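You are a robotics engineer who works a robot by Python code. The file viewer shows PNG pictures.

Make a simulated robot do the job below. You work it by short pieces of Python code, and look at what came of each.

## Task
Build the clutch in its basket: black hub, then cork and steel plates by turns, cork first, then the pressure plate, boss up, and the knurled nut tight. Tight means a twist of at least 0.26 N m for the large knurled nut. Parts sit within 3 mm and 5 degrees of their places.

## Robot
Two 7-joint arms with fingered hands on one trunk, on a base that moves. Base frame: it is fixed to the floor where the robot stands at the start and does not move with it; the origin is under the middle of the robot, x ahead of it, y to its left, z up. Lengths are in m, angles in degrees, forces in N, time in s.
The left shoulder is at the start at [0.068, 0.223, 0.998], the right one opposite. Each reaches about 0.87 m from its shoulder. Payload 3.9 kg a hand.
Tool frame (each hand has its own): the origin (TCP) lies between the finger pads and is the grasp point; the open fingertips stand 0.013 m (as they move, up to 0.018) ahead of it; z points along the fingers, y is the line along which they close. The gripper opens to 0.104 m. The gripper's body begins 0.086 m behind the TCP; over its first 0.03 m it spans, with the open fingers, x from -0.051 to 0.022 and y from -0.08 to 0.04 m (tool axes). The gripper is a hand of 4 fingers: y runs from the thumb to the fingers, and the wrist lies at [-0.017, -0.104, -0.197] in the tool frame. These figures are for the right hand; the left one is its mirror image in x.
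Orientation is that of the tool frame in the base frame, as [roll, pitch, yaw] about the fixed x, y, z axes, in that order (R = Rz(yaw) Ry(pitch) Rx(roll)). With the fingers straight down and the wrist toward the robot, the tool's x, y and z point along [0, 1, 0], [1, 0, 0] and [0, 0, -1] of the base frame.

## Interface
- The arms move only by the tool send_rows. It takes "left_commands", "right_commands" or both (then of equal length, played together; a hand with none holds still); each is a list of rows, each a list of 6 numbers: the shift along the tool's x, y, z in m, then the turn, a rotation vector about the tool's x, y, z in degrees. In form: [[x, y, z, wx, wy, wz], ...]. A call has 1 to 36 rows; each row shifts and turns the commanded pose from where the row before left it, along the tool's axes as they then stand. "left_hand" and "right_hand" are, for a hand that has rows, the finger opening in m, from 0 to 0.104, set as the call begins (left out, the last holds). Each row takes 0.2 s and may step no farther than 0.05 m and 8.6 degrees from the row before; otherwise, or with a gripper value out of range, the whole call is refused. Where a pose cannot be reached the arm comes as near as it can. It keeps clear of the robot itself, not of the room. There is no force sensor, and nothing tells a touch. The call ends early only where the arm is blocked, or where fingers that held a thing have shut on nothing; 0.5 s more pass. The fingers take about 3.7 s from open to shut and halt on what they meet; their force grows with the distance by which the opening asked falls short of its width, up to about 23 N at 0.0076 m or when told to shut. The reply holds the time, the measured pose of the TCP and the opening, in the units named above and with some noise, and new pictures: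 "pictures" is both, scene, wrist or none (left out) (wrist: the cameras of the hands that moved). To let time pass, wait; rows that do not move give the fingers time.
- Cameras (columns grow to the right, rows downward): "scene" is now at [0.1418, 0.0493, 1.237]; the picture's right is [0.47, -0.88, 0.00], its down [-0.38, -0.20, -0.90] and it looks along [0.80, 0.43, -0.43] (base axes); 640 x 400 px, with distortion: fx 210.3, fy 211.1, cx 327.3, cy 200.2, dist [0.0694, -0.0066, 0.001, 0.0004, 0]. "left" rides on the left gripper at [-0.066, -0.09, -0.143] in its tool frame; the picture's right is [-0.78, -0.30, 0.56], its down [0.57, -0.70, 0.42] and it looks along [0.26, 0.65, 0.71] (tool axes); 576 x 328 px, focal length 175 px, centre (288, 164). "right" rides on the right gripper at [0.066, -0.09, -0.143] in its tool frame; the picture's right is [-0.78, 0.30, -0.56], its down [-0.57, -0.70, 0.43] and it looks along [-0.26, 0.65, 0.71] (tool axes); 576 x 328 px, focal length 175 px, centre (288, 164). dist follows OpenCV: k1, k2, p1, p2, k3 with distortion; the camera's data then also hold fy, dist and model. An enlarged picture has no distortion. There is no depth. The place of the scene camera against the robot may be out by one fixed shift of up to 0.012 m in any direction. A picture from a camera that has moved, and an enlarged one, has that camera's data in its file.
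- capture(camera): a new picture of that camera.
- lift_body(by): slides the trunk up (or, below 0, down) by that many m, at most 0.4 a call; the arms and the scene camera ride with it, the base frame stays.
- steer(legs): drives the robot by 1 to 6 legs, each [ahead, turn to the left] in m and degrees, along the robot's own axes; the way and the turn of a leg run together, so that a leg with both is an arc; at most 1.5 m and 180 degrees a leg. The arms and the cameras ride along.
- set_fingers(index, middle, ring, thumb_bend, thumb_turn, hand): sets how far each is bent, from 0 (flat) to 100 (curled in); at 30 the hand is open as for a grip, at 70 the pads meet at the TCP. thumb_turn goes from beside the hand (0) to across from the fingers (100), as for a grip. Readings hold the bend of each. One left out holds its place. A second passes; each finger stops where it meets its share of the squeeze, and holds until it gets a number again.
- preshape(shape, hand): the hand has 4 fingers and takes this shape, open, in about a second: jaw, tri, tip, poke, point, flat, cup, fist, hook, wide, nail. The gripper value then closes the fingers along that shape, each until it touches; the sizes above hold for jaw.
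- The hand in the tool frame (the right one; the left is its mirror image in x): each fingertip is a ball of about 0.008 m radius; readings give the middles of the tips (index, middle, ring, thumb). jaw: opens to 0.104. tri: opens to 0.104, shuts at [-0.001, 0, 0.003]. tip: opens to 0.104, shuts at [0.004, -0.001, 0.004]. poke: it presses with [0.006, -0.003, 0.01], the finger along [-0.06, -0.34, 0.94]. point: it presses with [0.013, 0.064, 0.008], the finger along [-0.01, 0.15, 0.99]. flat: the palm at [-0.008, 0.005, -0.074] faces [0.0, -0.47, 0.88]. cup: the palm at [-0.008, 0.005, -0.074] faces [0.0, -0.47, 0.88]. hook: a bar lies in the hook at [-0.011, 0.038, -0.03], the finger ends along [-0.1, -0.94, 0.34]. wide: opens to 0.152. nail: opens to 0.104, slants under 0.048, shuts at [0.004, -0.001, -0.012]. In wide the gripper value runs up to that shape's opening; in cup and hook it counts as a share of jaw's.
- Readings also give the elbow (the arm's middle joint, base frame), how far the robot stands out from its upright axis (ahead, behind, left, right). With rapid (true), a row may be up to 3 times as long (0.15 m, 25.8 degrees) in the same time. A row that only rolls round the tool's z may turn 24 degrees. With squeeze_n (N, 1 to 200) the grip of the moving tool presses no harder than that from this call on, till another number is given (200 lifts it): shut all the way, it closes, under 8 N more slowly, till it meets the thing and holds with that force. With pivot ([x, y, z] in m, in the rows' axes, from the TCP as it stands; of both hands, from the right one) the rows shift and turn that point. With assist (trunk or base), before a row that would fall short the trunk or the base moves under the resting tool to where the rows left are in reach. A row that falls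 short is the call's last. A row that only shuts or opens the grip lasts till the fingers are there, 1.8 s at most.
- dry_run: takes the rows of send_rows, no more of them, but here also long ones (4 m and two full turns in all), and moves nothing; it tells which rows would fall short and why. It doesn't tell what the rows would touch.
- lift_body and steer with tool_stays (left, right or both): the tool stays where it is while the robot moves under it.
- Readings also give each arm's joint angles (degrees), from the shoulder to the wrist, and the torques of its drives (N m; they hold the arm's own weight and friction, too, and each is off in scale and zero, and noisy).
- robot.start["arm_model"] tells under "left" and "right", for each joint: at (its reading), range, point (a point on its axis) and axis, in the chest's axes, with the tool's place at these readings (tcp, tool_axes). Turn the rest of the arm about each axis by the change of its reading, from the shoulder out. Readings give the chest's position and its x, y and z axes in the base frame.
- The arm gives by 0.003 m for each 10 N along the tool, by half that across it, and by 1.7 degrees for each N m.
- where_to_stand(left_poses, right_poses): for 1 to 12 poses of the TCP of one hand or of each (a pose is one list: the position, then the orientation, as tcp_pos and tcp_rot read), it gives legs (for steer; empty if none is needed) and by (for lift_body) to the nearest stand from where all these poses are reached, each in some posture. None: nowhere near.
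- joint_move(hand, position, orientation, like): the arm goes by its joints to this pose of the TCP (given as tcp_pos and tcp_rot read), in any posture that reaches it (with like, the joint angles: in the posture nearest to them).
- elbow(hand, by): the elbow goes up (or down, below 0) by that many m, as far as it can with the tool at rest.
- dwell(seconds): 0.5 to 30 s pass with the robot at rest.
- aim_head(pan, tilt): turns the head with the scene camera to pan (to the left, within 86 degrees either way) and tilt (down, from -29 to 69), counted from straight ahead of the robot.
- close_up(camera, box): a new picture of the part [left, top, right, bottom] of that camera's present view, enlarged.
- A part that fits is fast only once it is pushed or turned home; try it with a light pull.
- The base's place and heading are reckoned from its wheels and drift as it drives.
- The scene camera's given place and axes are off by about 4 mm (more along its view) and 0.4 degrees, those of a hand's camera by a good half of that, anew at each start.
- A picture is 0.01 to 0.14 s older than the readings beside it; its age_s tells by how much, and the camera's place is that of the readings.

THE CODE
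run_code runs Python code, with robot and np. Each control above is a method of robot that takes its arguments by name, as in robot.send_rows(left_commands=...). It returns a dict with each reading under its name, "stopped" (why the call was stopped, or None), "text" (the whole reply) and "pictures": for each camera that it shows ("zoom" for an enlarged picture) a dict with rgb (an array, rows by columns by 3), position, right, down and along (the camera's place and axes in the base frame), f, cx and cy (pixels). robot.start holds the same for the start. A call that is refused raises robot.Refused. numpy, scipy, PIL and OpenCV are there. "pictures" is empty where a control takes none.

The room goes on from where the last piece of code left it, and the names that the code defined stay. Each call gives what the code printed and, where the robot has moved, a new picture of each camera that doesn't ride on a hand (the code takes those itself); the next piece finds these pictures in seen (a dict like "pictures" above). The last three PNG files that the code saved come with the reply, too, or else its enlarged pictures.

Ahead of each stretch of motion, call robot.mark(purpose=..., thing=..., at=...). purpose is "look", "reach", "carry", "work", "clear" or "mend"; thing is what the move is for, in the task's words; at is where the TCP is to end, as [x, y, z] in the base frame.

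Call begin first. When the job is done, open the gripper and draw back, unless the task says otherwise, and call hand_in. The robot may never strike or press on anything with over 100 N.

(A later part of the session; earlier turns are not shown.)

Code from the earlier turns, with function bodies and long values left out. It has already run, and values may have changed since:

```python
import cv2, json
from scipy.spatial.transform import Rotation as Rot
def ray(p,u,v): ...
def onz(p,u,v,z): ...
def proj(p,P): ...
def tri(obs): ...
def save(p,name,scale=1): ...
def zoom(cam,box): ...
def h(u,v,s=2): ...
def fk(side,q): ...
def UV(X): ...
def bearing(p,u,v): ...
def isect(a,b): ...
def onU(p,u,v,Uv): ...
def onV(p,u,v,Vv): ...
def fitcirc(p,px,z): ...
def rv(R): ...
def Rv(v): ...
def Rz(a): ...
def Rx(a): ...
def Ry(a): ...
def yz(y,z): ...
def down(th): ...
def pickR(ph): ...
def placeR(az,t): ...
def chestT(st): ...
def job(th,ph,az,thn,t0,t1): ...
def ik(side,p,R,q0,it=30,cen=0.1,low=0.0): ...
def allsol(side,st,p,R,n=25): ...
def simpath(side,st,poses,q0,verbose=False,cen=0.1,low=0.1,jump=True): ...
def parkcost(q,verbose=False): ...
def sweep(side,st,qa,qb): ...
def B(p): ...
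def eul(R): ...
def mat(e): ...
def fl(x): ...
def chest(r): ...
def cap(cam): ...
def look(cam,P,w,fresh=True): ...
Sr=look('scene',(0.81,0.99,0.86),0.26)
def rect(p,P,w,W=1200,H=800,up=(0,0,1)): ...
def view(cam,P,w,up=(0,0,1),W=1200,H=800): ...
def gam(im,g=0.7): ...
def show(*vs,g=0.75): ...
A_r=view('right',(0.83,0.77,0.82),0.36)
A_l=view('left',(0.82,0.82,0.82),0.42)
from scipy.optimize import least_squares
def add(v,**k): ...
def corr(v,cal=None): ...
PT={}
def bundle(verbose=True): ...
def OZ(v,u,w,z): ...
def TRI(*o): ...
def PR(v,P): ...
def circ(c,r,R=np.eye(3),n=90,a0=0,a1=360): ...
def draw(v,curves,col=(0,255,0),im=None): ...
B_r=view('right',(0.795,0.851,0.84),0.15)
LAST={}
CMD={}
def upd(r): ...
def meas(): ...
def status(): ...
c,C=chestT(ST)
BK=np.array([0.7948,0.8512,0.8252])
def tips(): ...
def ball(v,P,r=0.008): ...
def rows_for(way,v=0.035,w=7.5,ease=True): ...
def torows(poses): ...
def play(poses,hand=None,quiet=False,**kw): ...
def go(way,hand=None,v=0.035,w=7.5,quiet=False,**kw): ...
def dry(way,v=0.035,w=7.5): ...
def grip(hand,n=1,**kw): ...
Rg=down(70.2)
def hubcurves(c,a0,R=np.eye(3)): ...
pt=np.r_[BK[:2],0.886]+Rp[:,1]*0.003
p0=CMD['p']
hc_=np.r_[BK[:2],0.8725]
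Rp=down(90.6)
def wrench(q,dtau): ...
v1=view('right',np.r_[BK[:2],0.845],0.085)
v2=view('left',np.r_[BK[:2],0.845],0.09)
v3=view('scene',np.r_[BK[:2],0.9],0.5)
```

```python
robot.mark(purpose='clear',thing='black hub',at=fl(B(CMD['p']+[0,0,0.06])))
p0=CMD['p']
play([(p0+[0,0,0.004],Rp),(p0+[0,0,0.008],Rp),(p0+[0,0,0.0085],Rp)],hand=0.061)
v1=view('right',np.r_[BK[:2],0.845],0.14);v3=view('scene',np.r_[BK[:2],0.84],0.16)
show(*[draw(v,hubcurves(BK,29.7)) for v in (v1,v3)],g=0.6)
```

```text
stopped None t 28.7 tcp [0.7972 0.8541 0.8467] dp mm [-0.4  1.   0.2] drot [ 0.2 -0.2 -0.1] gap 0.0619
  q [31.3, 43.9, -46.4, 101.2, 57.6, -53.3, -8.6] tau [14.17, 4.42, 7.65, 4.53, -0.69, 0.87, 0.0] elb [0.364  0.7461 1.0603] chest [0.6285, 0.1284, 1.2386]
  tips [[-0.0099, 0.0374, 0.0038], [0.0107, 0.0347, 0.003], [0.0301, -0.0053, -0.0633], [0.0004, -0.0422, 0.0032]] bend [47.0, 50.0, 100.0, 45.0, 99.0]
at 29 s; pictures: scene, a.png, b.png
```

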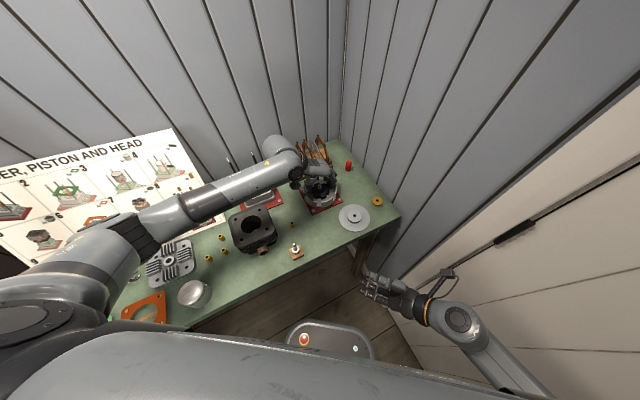

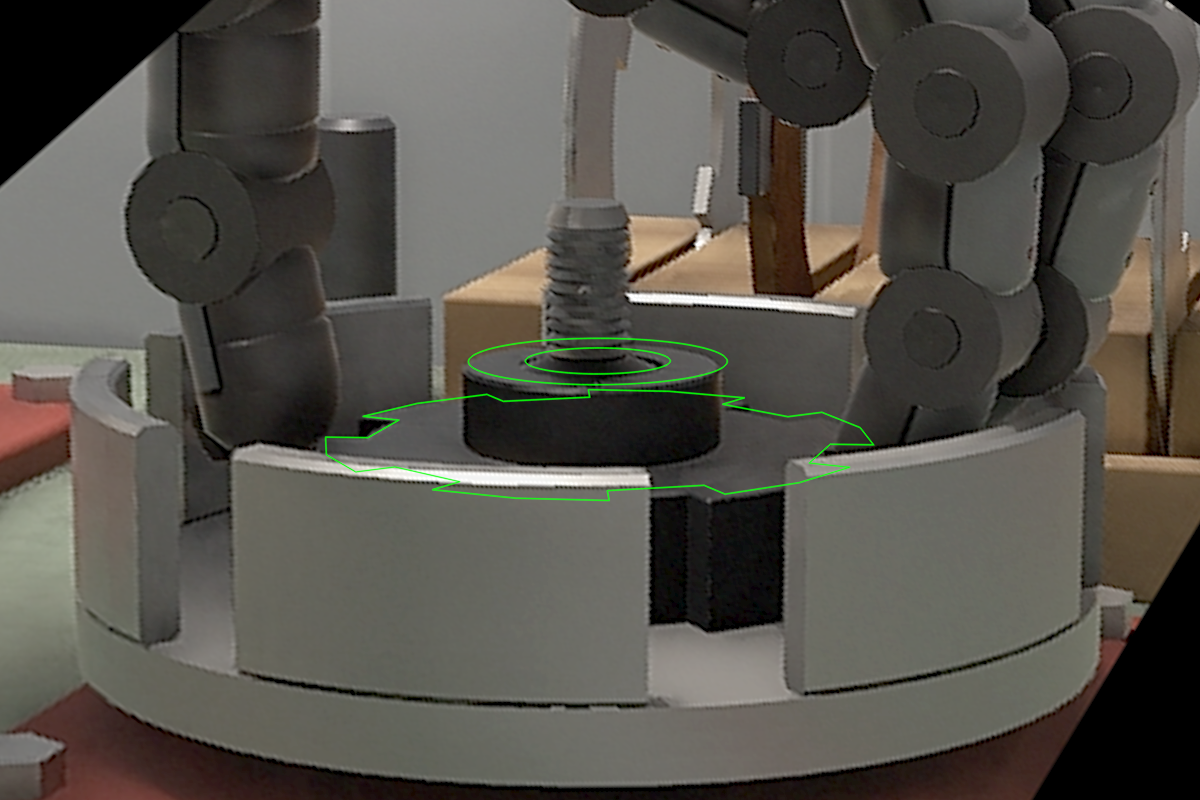

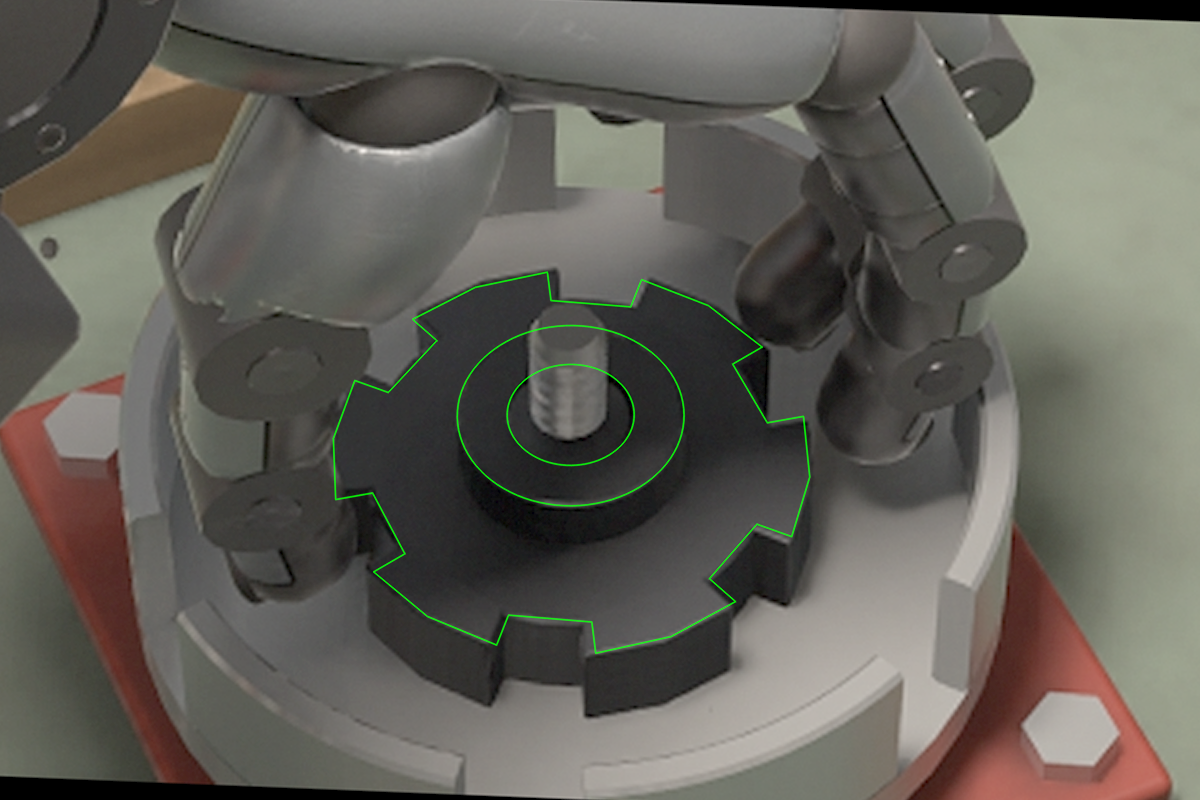

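```python
K_s=rect(Sr,(0.812,0.995,0.865),0.2);K_s['cam']='scene'
K_r=view('right',(0.82,0.98,0.885),0.19)
K_s2=view('scene',(0.85,0.995,0.875),0.2)
show(K_s,K_r,K_s2)
```

```text
at 29 s; pictures: a.png, b.png, c.png
```

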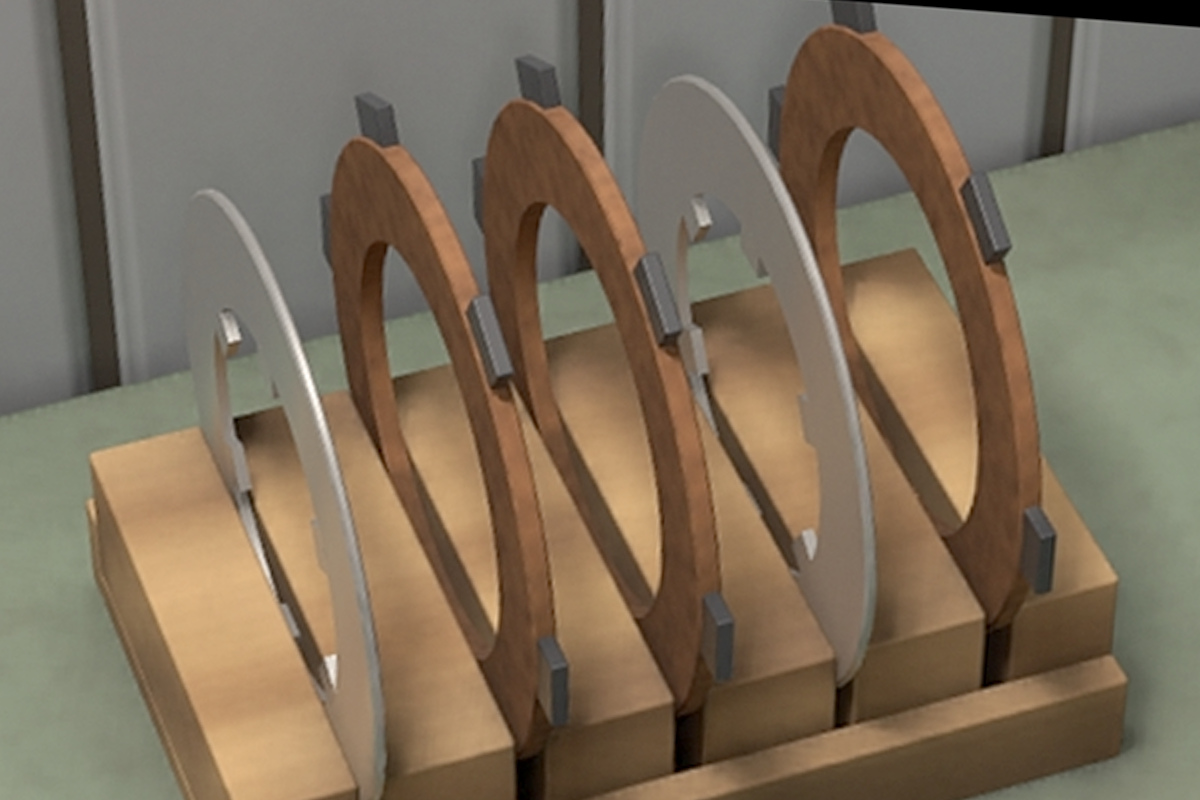

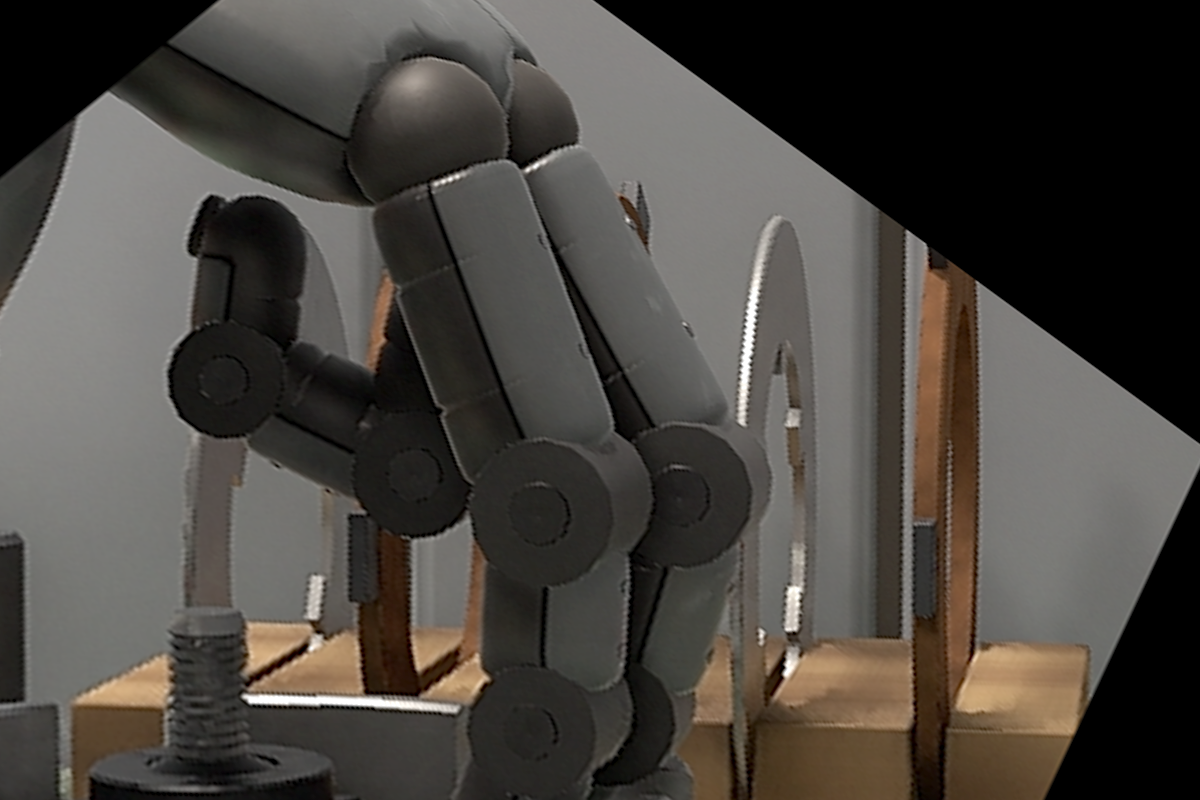

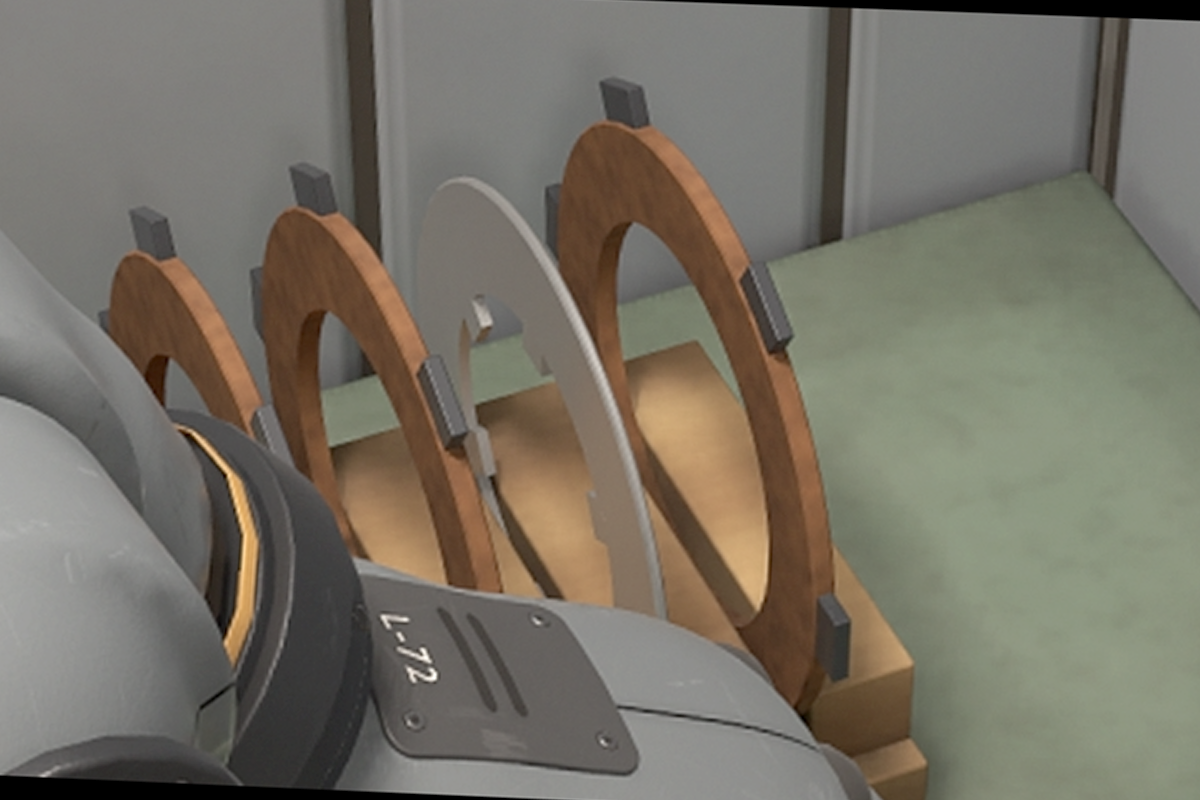

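```python
print('tab5 top',TRI((K_s,1046,537),(K_r,923,521)),'bot',TRI((K_s,1044,591),(K_r,923,617)))
print('tab2 top',TRI((K_s,560,668),(B_r,748,71)),'bot',TRI((K_s,561,725),(B_r,748,162)))
print('tab3 top',TRI((K_s,726,625),(B_r,935,76)),'bot',TRI((K_s,725,680),(B_r,935,170)))
from scipy.ndimage import map_coordinates,gaussian_filter
DIM=dict(cork=dict(ro=0.053,ri=0.037,t=0.004,rt=0.0595,wt=0.013,tt=0.0025),steel=dict(ro=0.053,ri=0.034,t=0.002,rt=0.029,wt=0.008,tt=0.002))
def outline(kind,D=None):
    D=D or DIM[kind];P=[];N=[];Tt=[]
    for a in np.arange(0,360,3.):
        d=np.array([np.sin(np.radians(a)),np.cos(np.radians(a)),0]);near=abs((a%60)-30)
        if not(kind=='cork' and near<10):P.append(d*D['ro']);N.append(d);Tt.append(D['t'])
        if not(kind=='steel' and near<11):P.append(d*D['ri']);N.append(-d);Tt.append(D['t'])
    for k in range(6):
        a=np.radians(30+60*k);d=np.array([np.sin(a),np.cos(a),0]);s=np.array([d[1],-d[0],0]);sg=1 if kind=='cork' else -1
        for f in (-.3,-.1,.1,.3):P.append(d*D['rt']+s*f*D['wt']);N.append(sg*d);Tt.append(D['tt'])
        for f in (0.001,0.002,0.003,0.0037):
            for e in(-1,1):P.append(d*(D['rt']-sg*f)+s*e*D['wt']/2);N.append(e*s);Tt.append(D['tt'])
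    return np.array(P),np.array(N),np.array(Tt)
def silh(v,out,c_,R_,sgn=None):
    P,N,Tt=out;o=R_.T@(UV(corr(v)['position'])-c_)
    if sgn is None: sgn=np.where(((o-P)*N).sum(1)>0,-1,1)*np.sign(o[2])
    P=P+np.outer(sgn*Tt/2,[0,0,1]);return P@R_.T+c_,np.cross([0,0,1],N)@R_.T,sgn
def edges(v,X,Tg,rng_,thr=1.0):
    px=PR(v,X);t=PR(v,X+Tg*0.0005)-px;t/=np.linalg.norm(t,axis=1)[:,None]+1e-9;n=np.c_[-t[:,1],t[:,0]]
    if 'sm' not in v: v['sm']=gaussian_filter(255*(v['rgb']/255.)**0.6,(1.5,1.5,0))
    s=np.arange(-rng_,rng_+1);Q=px[:,None,:]+s[None,:,None]*n[:,None,:]
    I=np.stack([map_coordinates(v['sm'][...,k],[Q[...,1],Q[...,0]],order=1) for k in range(3)],-1)
    g=np.linalg.norm(np.gradient(I,axis=1),axis=2);k=(g*np.exp(-0.5*(s/(0.8*rng_))**2)).argmax(1);gm=g[np.arange(len(k)),k]
    ok=(gm>thr)&(k>0)&(k<len(s)-1)&(I.sum(2).min(1)>8)
    return Q[np.arange(len(k)),k],n,ok
def fitplate(vs,kind,c_,R_,free=(),ranges=(20,12,8,6,4),prior=(0.01,0.2),verbose=True,mask=None):
    D=dict(DIM[kind]);c0_,R0__=np.array(c_,float),R_;x=np.zeros(6+len(free))
    def un(x):
        D2=dict(D);D2.update({k:D[k]+x[6+i] for i,k in enumerate(free)});return c0_+x[:3],Rv(x[3:6])@R0__,D2
    for rg_ in ranges:
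        c_,R_,D2=un(x);out=outline(kind,D2);E=[]
        for v in vs:
            X,Tg,sg=silh(v,out,c_,R_);q,n,ok=edges(v,X,Tg,rg_)
            if mask is not None: ok&=mask(X)
            E.append((q,n,ok,sg))
        def res(x):
            c_,R_,D2=un(x);o2=outline(kind,D2) if free else out
            r=[((PR(v,silh(v,o2,c_,R_,sg)[0])-q)*n).sum(1)[ok] for v,(q,n,ok,sg) in zip(vs,E)]
            return np.concatenate(r+[x[:3]/prior[0],x[3:6]/prior[1]])
        s=least_squares(res,x,loss='cauchy',f_scale=max(1,rg_/5),x_scale=[0.001]*3+[0.02]*3+[0.001]*len(free));x=s.x
    c_,R_,D2=un(x)
    if verbose:print(kind,'c',c_,'n',R_[:,2],'Y',R_[:,1],'inl',int((np.abs(s.fun)<1.5).sum()),'/',len(out[0])*len(vs),{k:round(D2[k],4) for k in free})
    return c_,R_,D2
def drawplate(v,kind,c_,R_,im=None,D=None,col=(0,255,0)):
    im=np.ascontiguousarray(v['rgb']).copy() if im is None else im
    for p in PR(v,silh(v,outline(kind,D),c_,R_)[0]):
        if np.all(np.abs(p)<5000):cv2.circle(im,(int(round(p[0])),int(round(p[1]))),1,col,-1)
    return im
RR=np.stack([[0,-1,0],[0,0,1],[-1,0,0]],1).astype(float)
```

```text
tab5 top (array([0.8747, 0.9437, 0.8695]), [array([-2.3,  1.5]), array([ 2.6, -1.6])]) bot (array([0.8752, 0.9443, 0.8556]), [array([-4.6,  3.6]), array([ 5.7, -3.4])])
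tab2 top (array([0.7911, 0.9427, 0.87  ]), [array([-0.5,  0.1]), array([0.3, 0.1])]) bot (array([0.7912, 0.9429, 0.8565]), [array([-0.8,  0.4]), array([ 0.7, -0.2])])
tab3 top (array([0.8192, 0.9426, 0.8701]), [array([ 0. , -0.4]), array([-0.4,  0.4])]) bot (array([0.8194, 0.9434, 0.8563]), [array([-0.8,  0.4]), array([ 0.7, -0.2])])
at 29 s; pictures: none, as the robot has not moved
```

```python
PL={}
kinds={1:'steel',2:'cork',3:'cork',4:'steel',5:'cork'}
ims=[None,None,None]
for i in range(1,6):
    c0=np.array([0.7625+0.028*(i-1),1.002,0.863 if kinds[i]=='cork' else 0.861])
    c_,R_,D=fitplate([K_s,A_l,A_r],kinds[i],c0,RR,free=('ro','ri','rt','wt'),mask=lambda X:X[:,2]>0.845,ranges=(14,10,8,6,4))
    PL[i]=(c_,R_)
    for j,v in enumerate((K_s,A_l,A_r)):ims[j]=drawplate(v,kinds[i],c_,R_,ims[j],D)
show(*ims)
```

```text
steel c [0.7632 1.0035 0.8574] n [-1.      0.0045 -0.0035] Y [-0.0036 -0.0284  0.9996] inl 252 / 810 {'ro': np.float64(0.0544), 'ri': np.float64(0.0343), 'rt': np.float64(0.0339), 'wt': np.float64(0.008)}
cork c [0.791  1.0027 0.8636] n [-1.     -0.0054 -0.0029] Y [-0.0029 -0.0039  1.    ] inl 413 / 810 {'ro': np.float64(0.0528), 'ri': np.float64(0.036), 'rt': np.float64(0.0599), 'wt': np.float64(0.0136)}
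cork c [0.819  1.0029 0.8635] n [-1.     -0.0036 -0.0006] Y [-0.0006 -0.0002  1.    ] inl 406 / 810 {'ro': np.float64(0.053), 'ri': np.float64(0.0361), 'rt': np.float64(0.0601), 'wt': np.float64(0.0136)}
steel c [0.8465 1.0033 0.8578] n [-0.9998 -0.0058  0.0169] Y [0.0169 0.0093 0.9998] inl 291 / 810 {'ro': np.float64(0.054), 'ri': np.float64(0.0347), 'rt': np.float64(0.0317), 'wt': np.float64(0.0062)}
cork c [0.875  1.0029 0.8639] n [-1.     -0.0036 -0.0011] Y [-0.0011  0.0011  1.    ] inl 353 / 810 {'ro': np.float64(0.053), 'ri': np.float64(0.0361), 'rt': np.float64(0.06), 'wt': np.float64(0.0134)}
at 29 s; pictures: a.png, b.png, c.png
```

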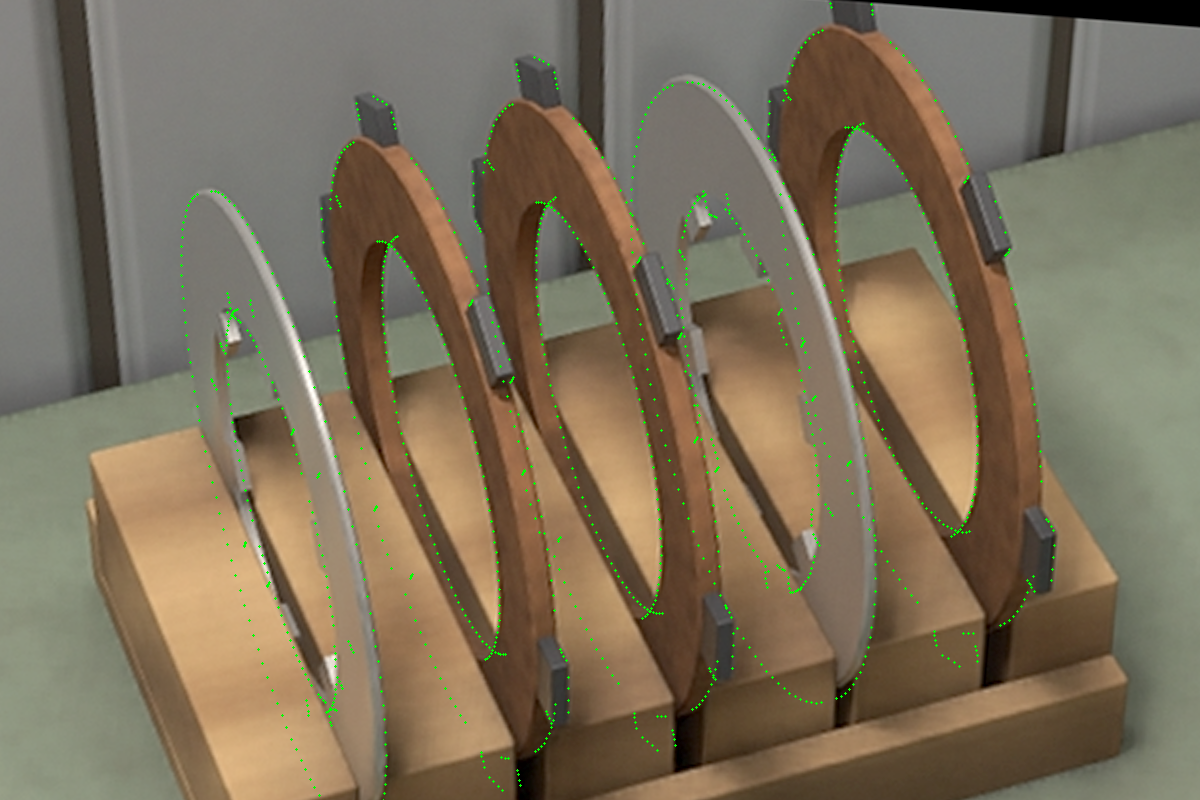

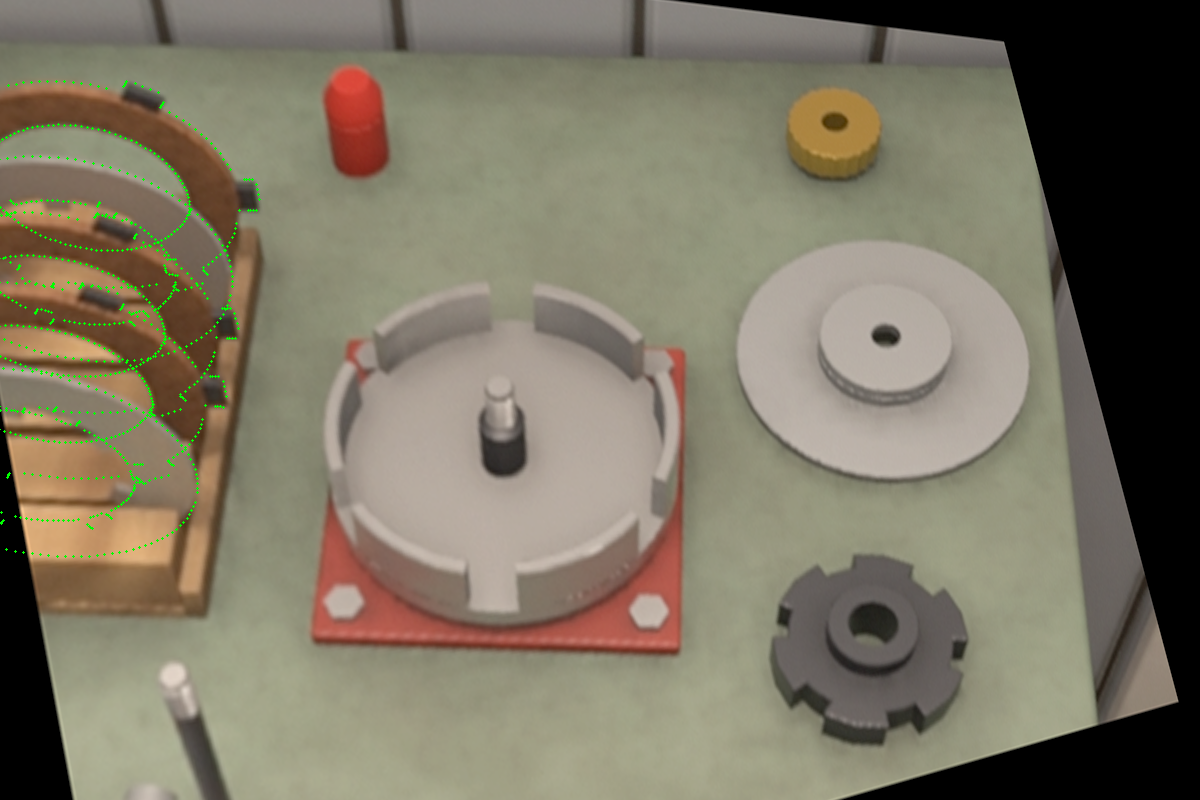

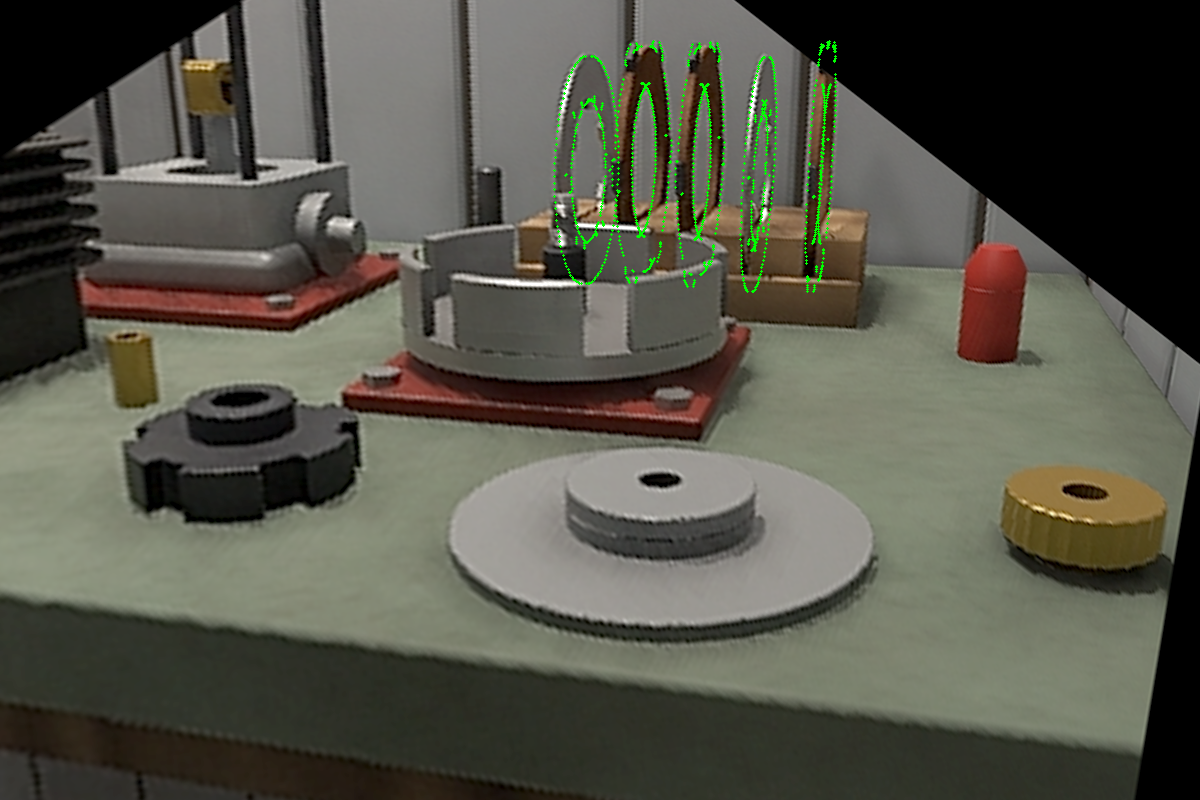

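```python
DIM['cork'].update(ro=0.053,ri=0.036,rt=0.060,wt=0.0134)
DIM['steel'].update(ro=0.053,ri=0.0335,rt=0.0285,wt=0.009)
def pickpose(i,ph,r_,du=0.002):
    R=pickR(ph);return PL[i][0]+[du,0,0]-R[:,2]*r_,R
p0=CMD['p']
way=[(p0+[-0.001,0,0.02],Rp),(p0+[0.002,0.005,0.05],pickR(6)),(pickpose(5,30,0.105)[0]+[-0.012,-0.012,-0.005],pickR(27)),pickpose(5,30,0.092),pickpose(5,30,0.076)]
dry(way)
robot.mark(purpose='reach',thing='first cork plate',at=fl(B(pickpose(5,30,0.05)[0])))
go(way,hand=0.013,v=0.025)
T=tips();print(T)
v1=view('right',(0.86,0.97,0.9),0.14);v2=view('left',(0.875,0.975,0.915),0.13);v3=view('scene',(0.87,0.975,0.915),0.18)
show(*[drawplate(v,'cork',*PL[5],im=draw(v,[ball(v,t) for t in T])) for v in (v1,v2,v3)],g=0.6)
```

```text
every row is in reach
left fingertips at the last pose, as now bent (base frame): [[1.181, 0.598, 0.921], [1.185, 0.615, 0.932], [1.142, 0.612, 1.0], [1.11, 0.632, 0.927]]
stopped None t 31.1 tcp [0.8772 0.964  0.929 ] dp mm [ 0.3 -0.9 -0.7] drot [ 0.   -0.17  0.1 ] gap 0.0147
  q [46.2, 35.9, -52.2, 87.8, 31.2, -51.4, -5.4] tau [16.43, 5.06, 8.53, 4.48, -1.32, 0.84, 0.03] elb [0.4403 0.775  1.0932] chest [0.6289, 0.1285, 1.2386]
  tips [[-0.0074, 0.0148, 0.0041], [0.0111, 0.0131, 0.004], [0.0301, -0.0059, -0.054], [0.0008, -0.015, 0.0027]] bend [65.0, 65.0, 95.0, 64.0, 100.0]
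[[0.8921 0.9597 0.9218]
 [0.8903 0.9757 0.9311]
 [0.8711 0.9631 0.9908]
 [0.8622 0.966  0.927 ]]
at 31 s; pictures: scene, a.png, b.png, c.png
```

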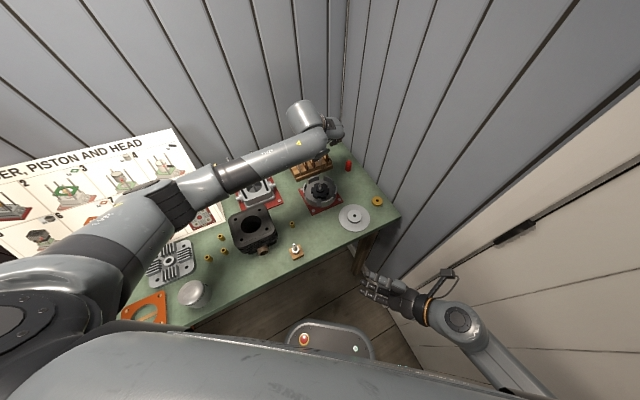

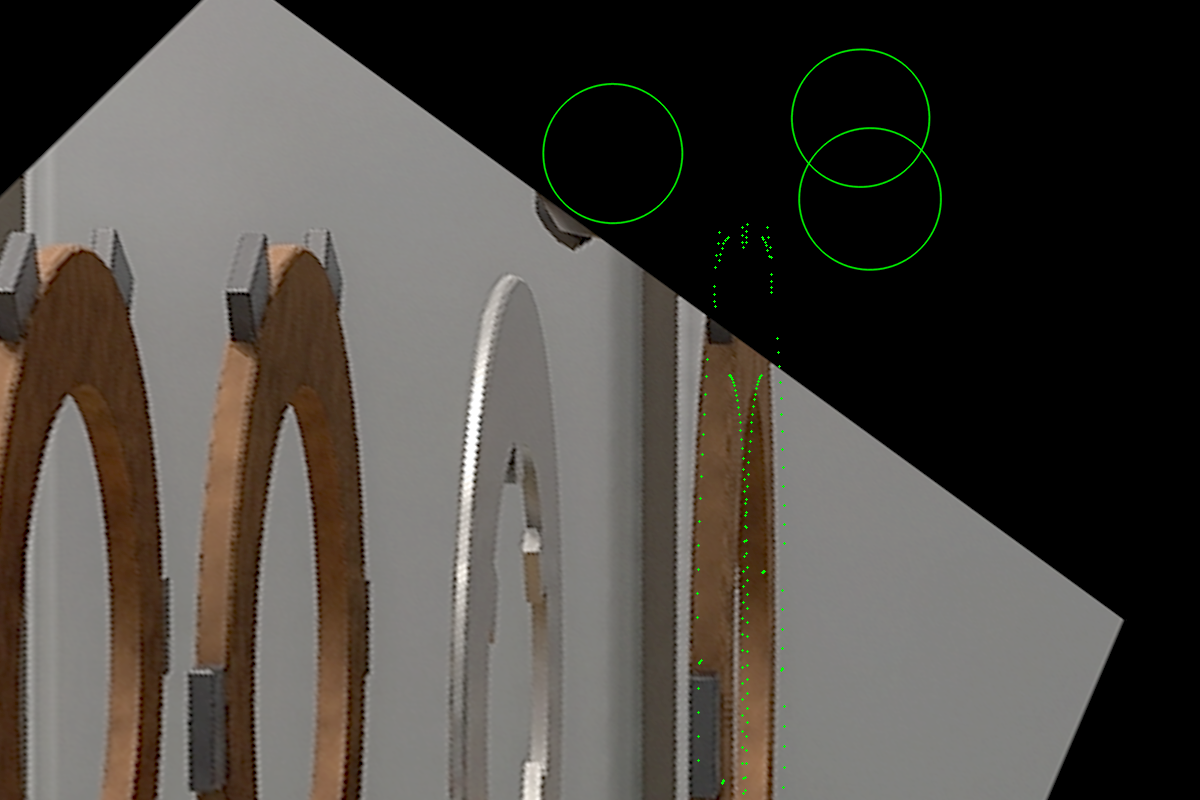

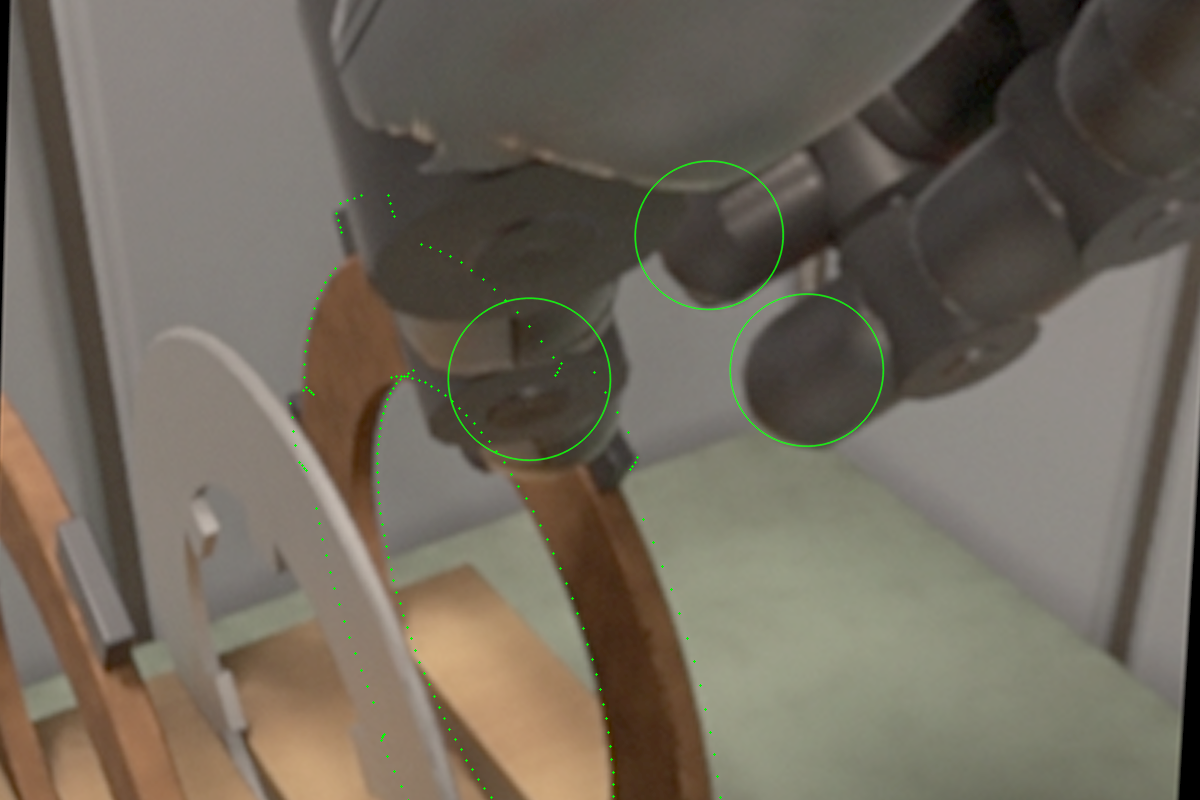

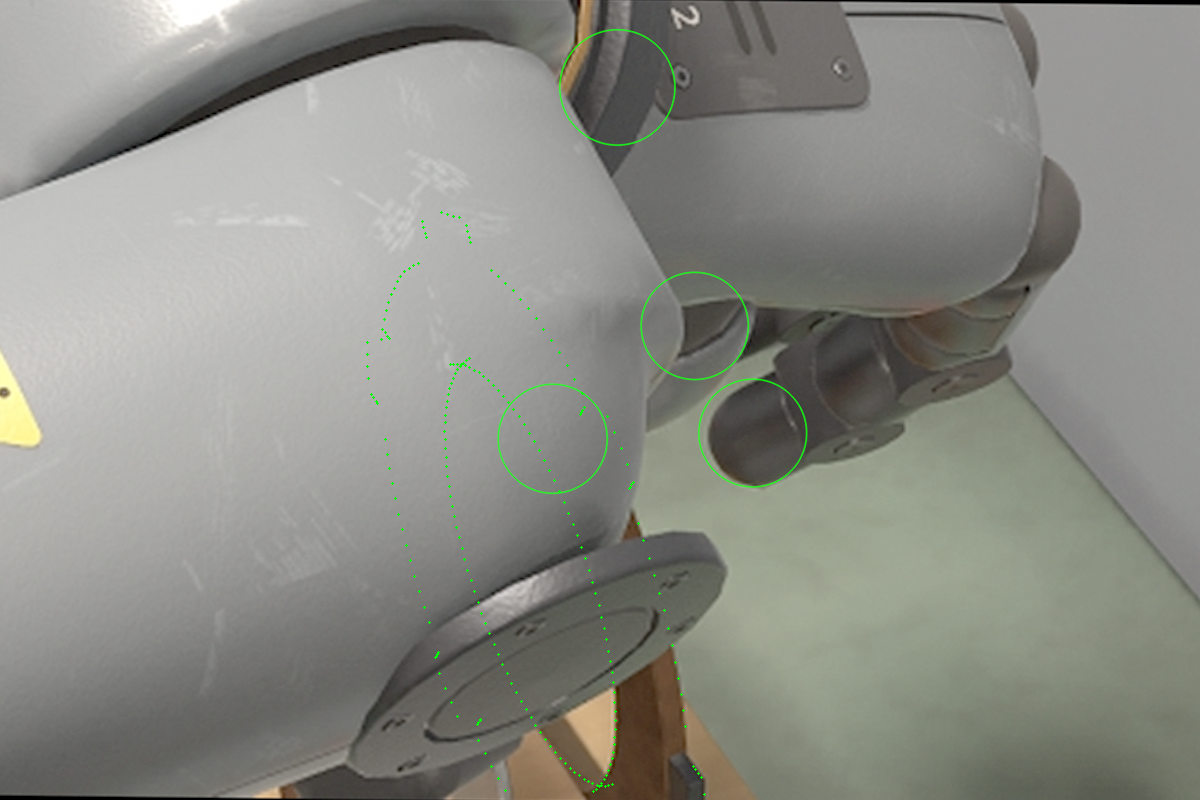

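```python
pg,Rg=pickpose(5,30,0.050,du=0.0015);pg=pg-0.001*Rg[:,0]
go([(pg,Rg)],v=0.012,quiet=True)
grip(0.0,squeeze_n=16)
T=tips();print(T)
v1=view('right',(0.86,0.97,0.89),0.14);v2=view('left',(0.875,0.99,0.88),0.2)
show(*[drawplate(v,'cork',*PL[5],im=draw(v,[ball(v,t) for t in T])) for v in (v1,v2)],g=0.6)
```

```text
stopped None t 34.5 tcp [0.8756 0.9765 0.9062] dp mm [-0.9 -0.6 -0.5] drot [ 0.   -0.17  0.1 ] gap 0.0031
  q [45.8, 34.6, -52.9, 83.4, 31.2, -47.8, -6.9] tau [17.47, 4.02, 8.47, 4.56, -1.33, 0.76, -0.01] elb [0.4422 0.7676 1.0864] chest [0.6287, 0.1284, 1.2382]
  tips [[-0.0068, 0.0071, 0.0035], [0.0109, 0.0074, 0.0039], [0.0297, -0.0049, -0.0639], [0.0005, -0.0077, 0.0023]] bend [70.0, 70.0, 100.0, 69.0, 100.0]
[[0.8827 0.9724 0.8998]
 [0.8829 0.9879 0.9083]
 [0.8705 0.9702 0.9764]
 [0.8679 0.978  0.9044]]
at 35 s; pictures: scene, a.png, b.png
```

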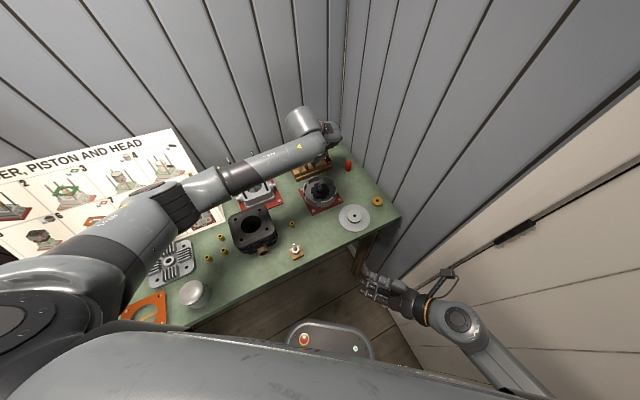

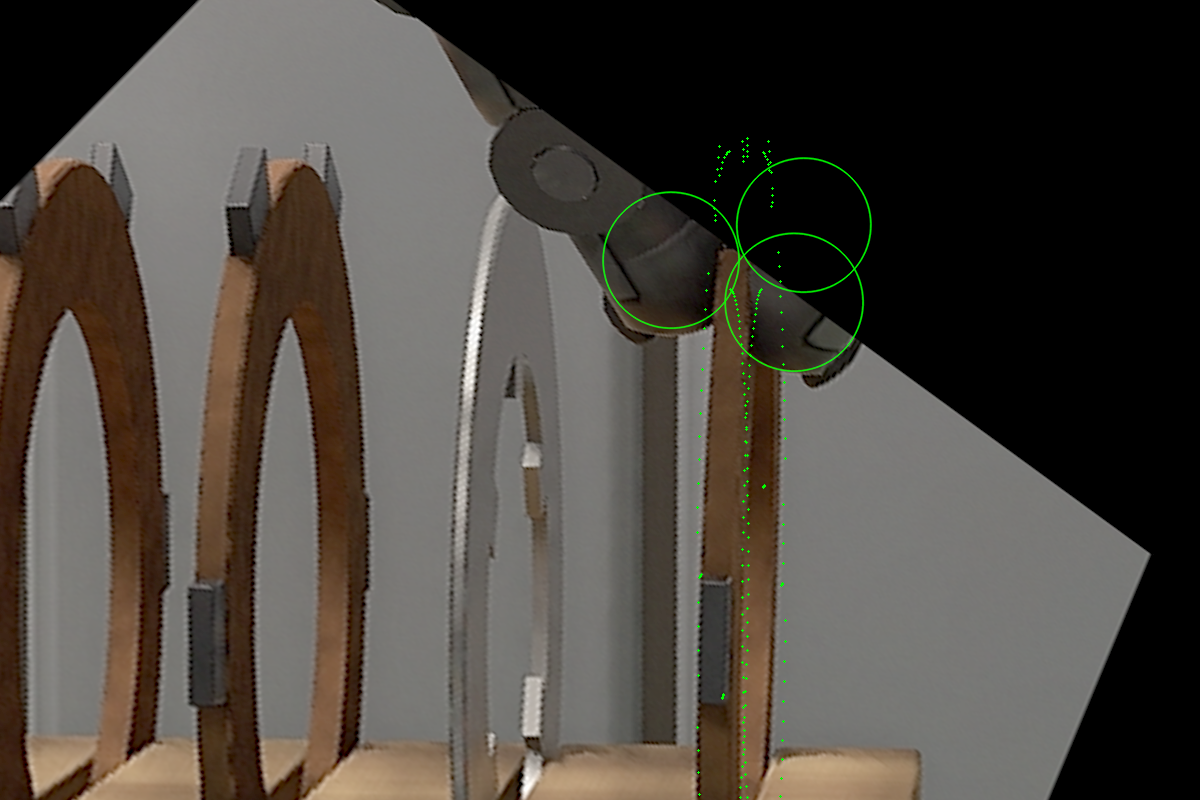

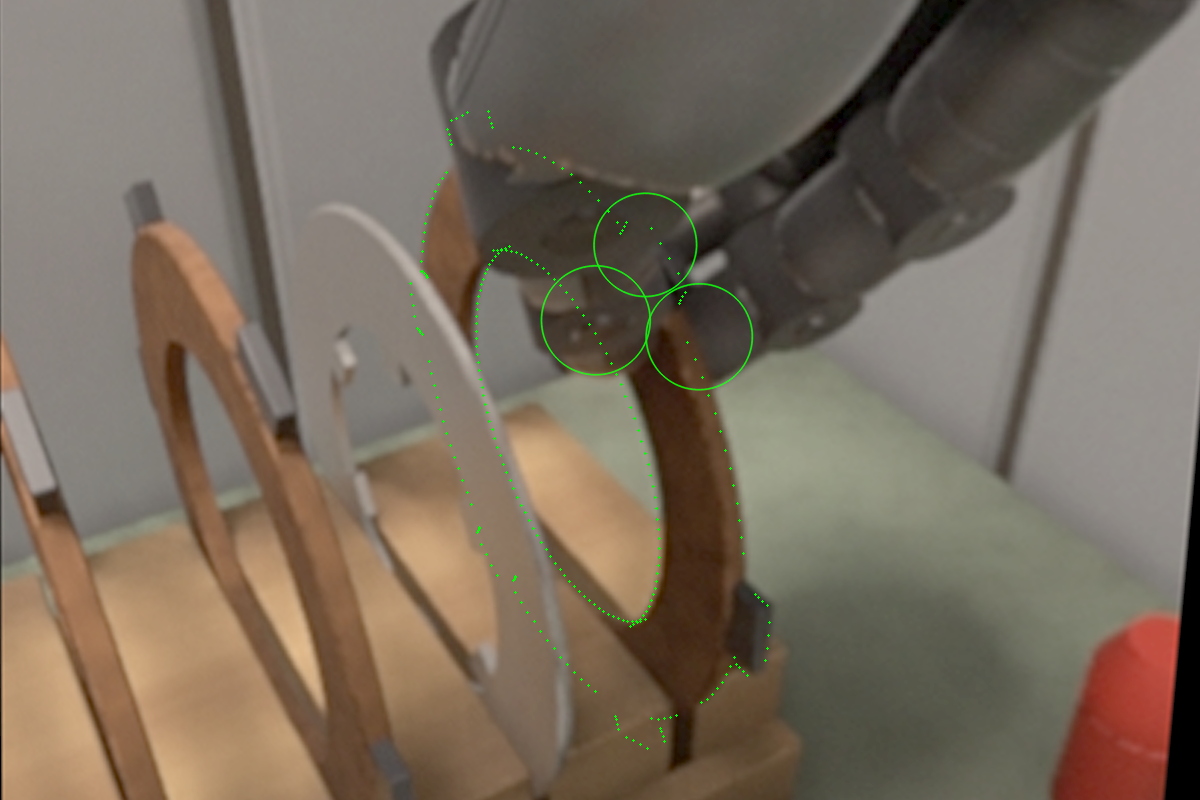

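```python
from scipy.ndimage import gaussian_filter1d
def smooth(way,v=0.03,w=7.5,sig=0.6,off=(0,0,0),end=(0.7,0.35),start=(0.55,)):
    """way: poses of the point 'off' (tool frame). Returns TCP poses, one per row."""
    off=np.array(off,float)
    ps=[CMD['p']+CMD['R']@off]+[np.array(p,float) for p,R in way];Rs=[CMD['R']]+[R for p,R in way]
    Pd=[ps[0]];Q=[Rot.from_matrix(Rs[0]).as_quat()]
    for i in range(len(way)):
        wv=rv(Rs[i+1]@Rs[i].T);n=int(np.ceil(20*max(np.linalg.norm(ps[i+1]-ps[i])/v,np.degrees(np.linalg.norm(wv))/w,0.05)))
        for k in range(1,n+1):
            Pd.append(ps[i]+(ps[i+1]-ps[i])*k/n);q=Rot.from_matrix(Rv(wv*k/n)@Rs[i]).as_quat();Q.append(q if q@Q[-1]>0 else -q)
    pad=int(80*sig)+2
    Pd=gaussian_filter1d(np.pad(Pd,((pad,pad),(0,0)),'edge'),20*sig,axis=0,mode='nearest');Q=gaussian_filter1d(np.pad(Q,((pad,pad),(0,0)),'edge'),20*sig,axis=0,mode='nearest')
    Rd=Rot.from_quat(Q);Pd=Pd-Rd.apply(off)
    S=np.r_[0,np.cumsum(np.maximum(np.linalg.norm(np.diff(Pd,axis=0),axis=1)/v,np.degrees((Rd[1:]*Rd[:-1].inv()).magnitude())/w)+1e-9)]
    n=int(np.ceil(S[-1]+sum(1-e for e in end)+sum(1-e for e in start)));n=max(n,len(end)+len(start));st=np.ones(n);st[:len(start)]=start;st[n-len(end):]=end
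    ss=np.cumsum(st)/st.sum()*S[-1]
    Pi=np.stack([np.interp(ss,S,Pd[:,k]) for k in range(3)],1);Qi=np.stack([np.interp(ss,S,Q[:,k]) for k in range(4)],1)
    return [(p,Rot.from_quat(q).as_matrix()) for p,q in zip(Pi,Qi)]
def dryp(poses): print(len(poses),robot.dry_run(left_commands=torows(poses)[:36])['text'].split('\nleft fingertips')[0])
def simq(poses,cen=0.02):
    q=np.array(LAST['left_joint angles']);out=[]
    for p,R in poses:
        q,e,m,P=ik('left',C.T@(p-c),C.T@R,q,it=6,cen=cen);out.append(np.r_[np.round(q),round(e,3),np.round(c+C@P[3],2)])
    return np.array(out)
OFF=np.array([0.001,0,0.05])
def carrypath(i,az,al=20,zc=0.882):
    c0=CMD['p']+CMD['R']@OFF;Ra=CMD['R'];Rb=placeR(az,al);w=rv(Rb@Ra.T)
    ph=np.degrees(np.arctan2(Ra[1,2],-Ra[2,2]));Rm=pickR(ph+(55-ph)*0.5);w=rv(Rb@Rm.T)
    return smooth([(c0+[0,0,0.045],Ra),(np.array([c0[0],0.915,0.93]),Rm),(np.array([(c0[0]+BK[0])/2,0.865,0.935]),Rv(w*0.45)@Rm),(np.r_[BK[:2],0.915],Rv(w*0.9)@Rm),(np.r_[BK[:2],zc],Rb)],off=OFF,v=0.025,start=(0.4,0.6))
ps=carrypath(5,29.7)
dryp(ps);print(simq(ps)[::3]);print(np.array([p+R@OFF for p,R in ps])[:8])
```

```text
22 every row is in reach
[[ 47.    35.   -53.    84.    32.   -49.    -7.     0.     0.44   0.77   1.09]
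 [ 45.    37.   -53.    95.    24.   -56.    -1.     0.     0.43   0.77   1.09]
 [ 43.    37.   -59.   107.    10.   -65.     1.     0.     0.42   0.77   1.08]
 [ 47.    42.   -66.   114.    16.   -68.   -15.     0.     0.41   0.78   1.1 ]
 [ 51.    47.   -73.   120.    22.   -72.   -30.     0.     0.41   0.79   1.13]
 [ 55.    50.   -80.   124.    25.   -74.   -47.     0.     0.4    0.8    1.15]
 [ 59.    53.   -88.   127.    26.   -77.   -63.     0.     0.4    0.81   1.17]
 [ 60.    52.   -95.   124.    24.   -76.   -73.     0.     0.4    0.81   1.17]]
[[0.8765 1.0029 0.8738]
 [0.8765 1.0024 0.8887]
 [0.8765 0.9912 0.9094]
 [0.8765 0.9694 0.9169]
 [0.8764 0.9471 0.9223]
 [0.8758 0.9248 0.9275]
 [0.8709 0.9086 0.9306]
 [0.8648 0.9007 0.9314]]
at 35 s; pictures: scene
```

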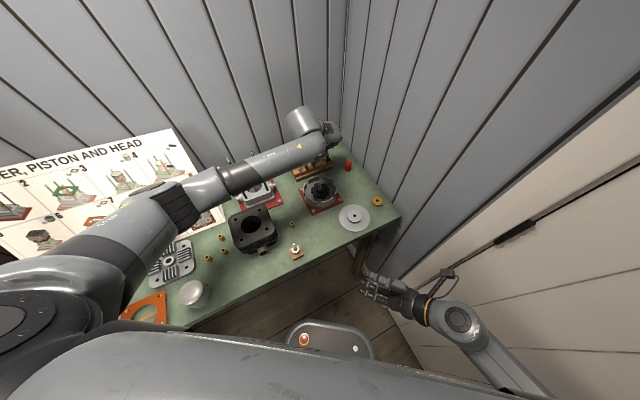

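```python
robot.mark(purpose='carry',thing='first cork plate',at=fl(B(np.r_[BK[:2],0.857]-placeR(29.7,22)@OFF)))
play(ps)
def basketcurves():
    cs=[]
    for k in range(6):
        a0=90-(29.7+8.05+60*k);a1=a0-43.9
        o=circ(np.r_[BK[:2],0.8478],0.059,n=12,a0=a0,a1=a1);i_=circ(np.r_[BK[:2],0.8478],0.055,n=12,a0=a1,a1=a0)
        cs.append(np.r_[o,i_,o[:1]])
        for e in (o[0],o[-1]):cs.append(np.array([e,np.r_[e[:2],BK[2]]]))
    return cs+[circ(np.r_[BK[:2],0.8673],0.004),PT['bFL'][None],PT['bFR'][None]]
def inhand(ph=30):
    p,R=meas();return p+R@OFF,R@np.stack([[-1,0,0],[0,0,-1],[0,-1,0]],1)@Rz(-ph)
print(np.linalg.det(inhand()[1]))
v1=view('right',np.r_[BK[:2],0.865]+[-0.01,-0.01,0],0.18);v2=view('left',np.r_[BK[:2],0.865],0.2)
show(*[drawplate(v,'cork',*inhand(),im=draw(v,basketcurves(),(255,255,0))) for v in (v1,v2)],g=0.6)
```

```text
stopped None t 39.3 tcp [0.7715 0.8123 0.8996] dp mm [ 0.8 -0.2  0.5] drot [0.14 0.04 0.1 ] gap 0.0029
  q [61.3, 51.2, -95.1, 124.0, 23.9, -76.7, -72.3] tau [13.3, 3.81, 8.11, 2.67, -1.44, -0.12, -0.1] elb [0.4072 0.8101 1.1695] chest [0.6286, 0.1283, 1.2378]
  tips [[-0.0068, 0.0071, 0.0035], [0.0109, 0.0074, 0.0039], [0.0297, -0.0049, -0.0639], [0.0005, -0.0077, 0.0023]] bend [70.0, 71.0, 100.0, 68.0, 100.0]
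0.9999999999999997
at 39 s; pictures: scene, a.png, b.png
```

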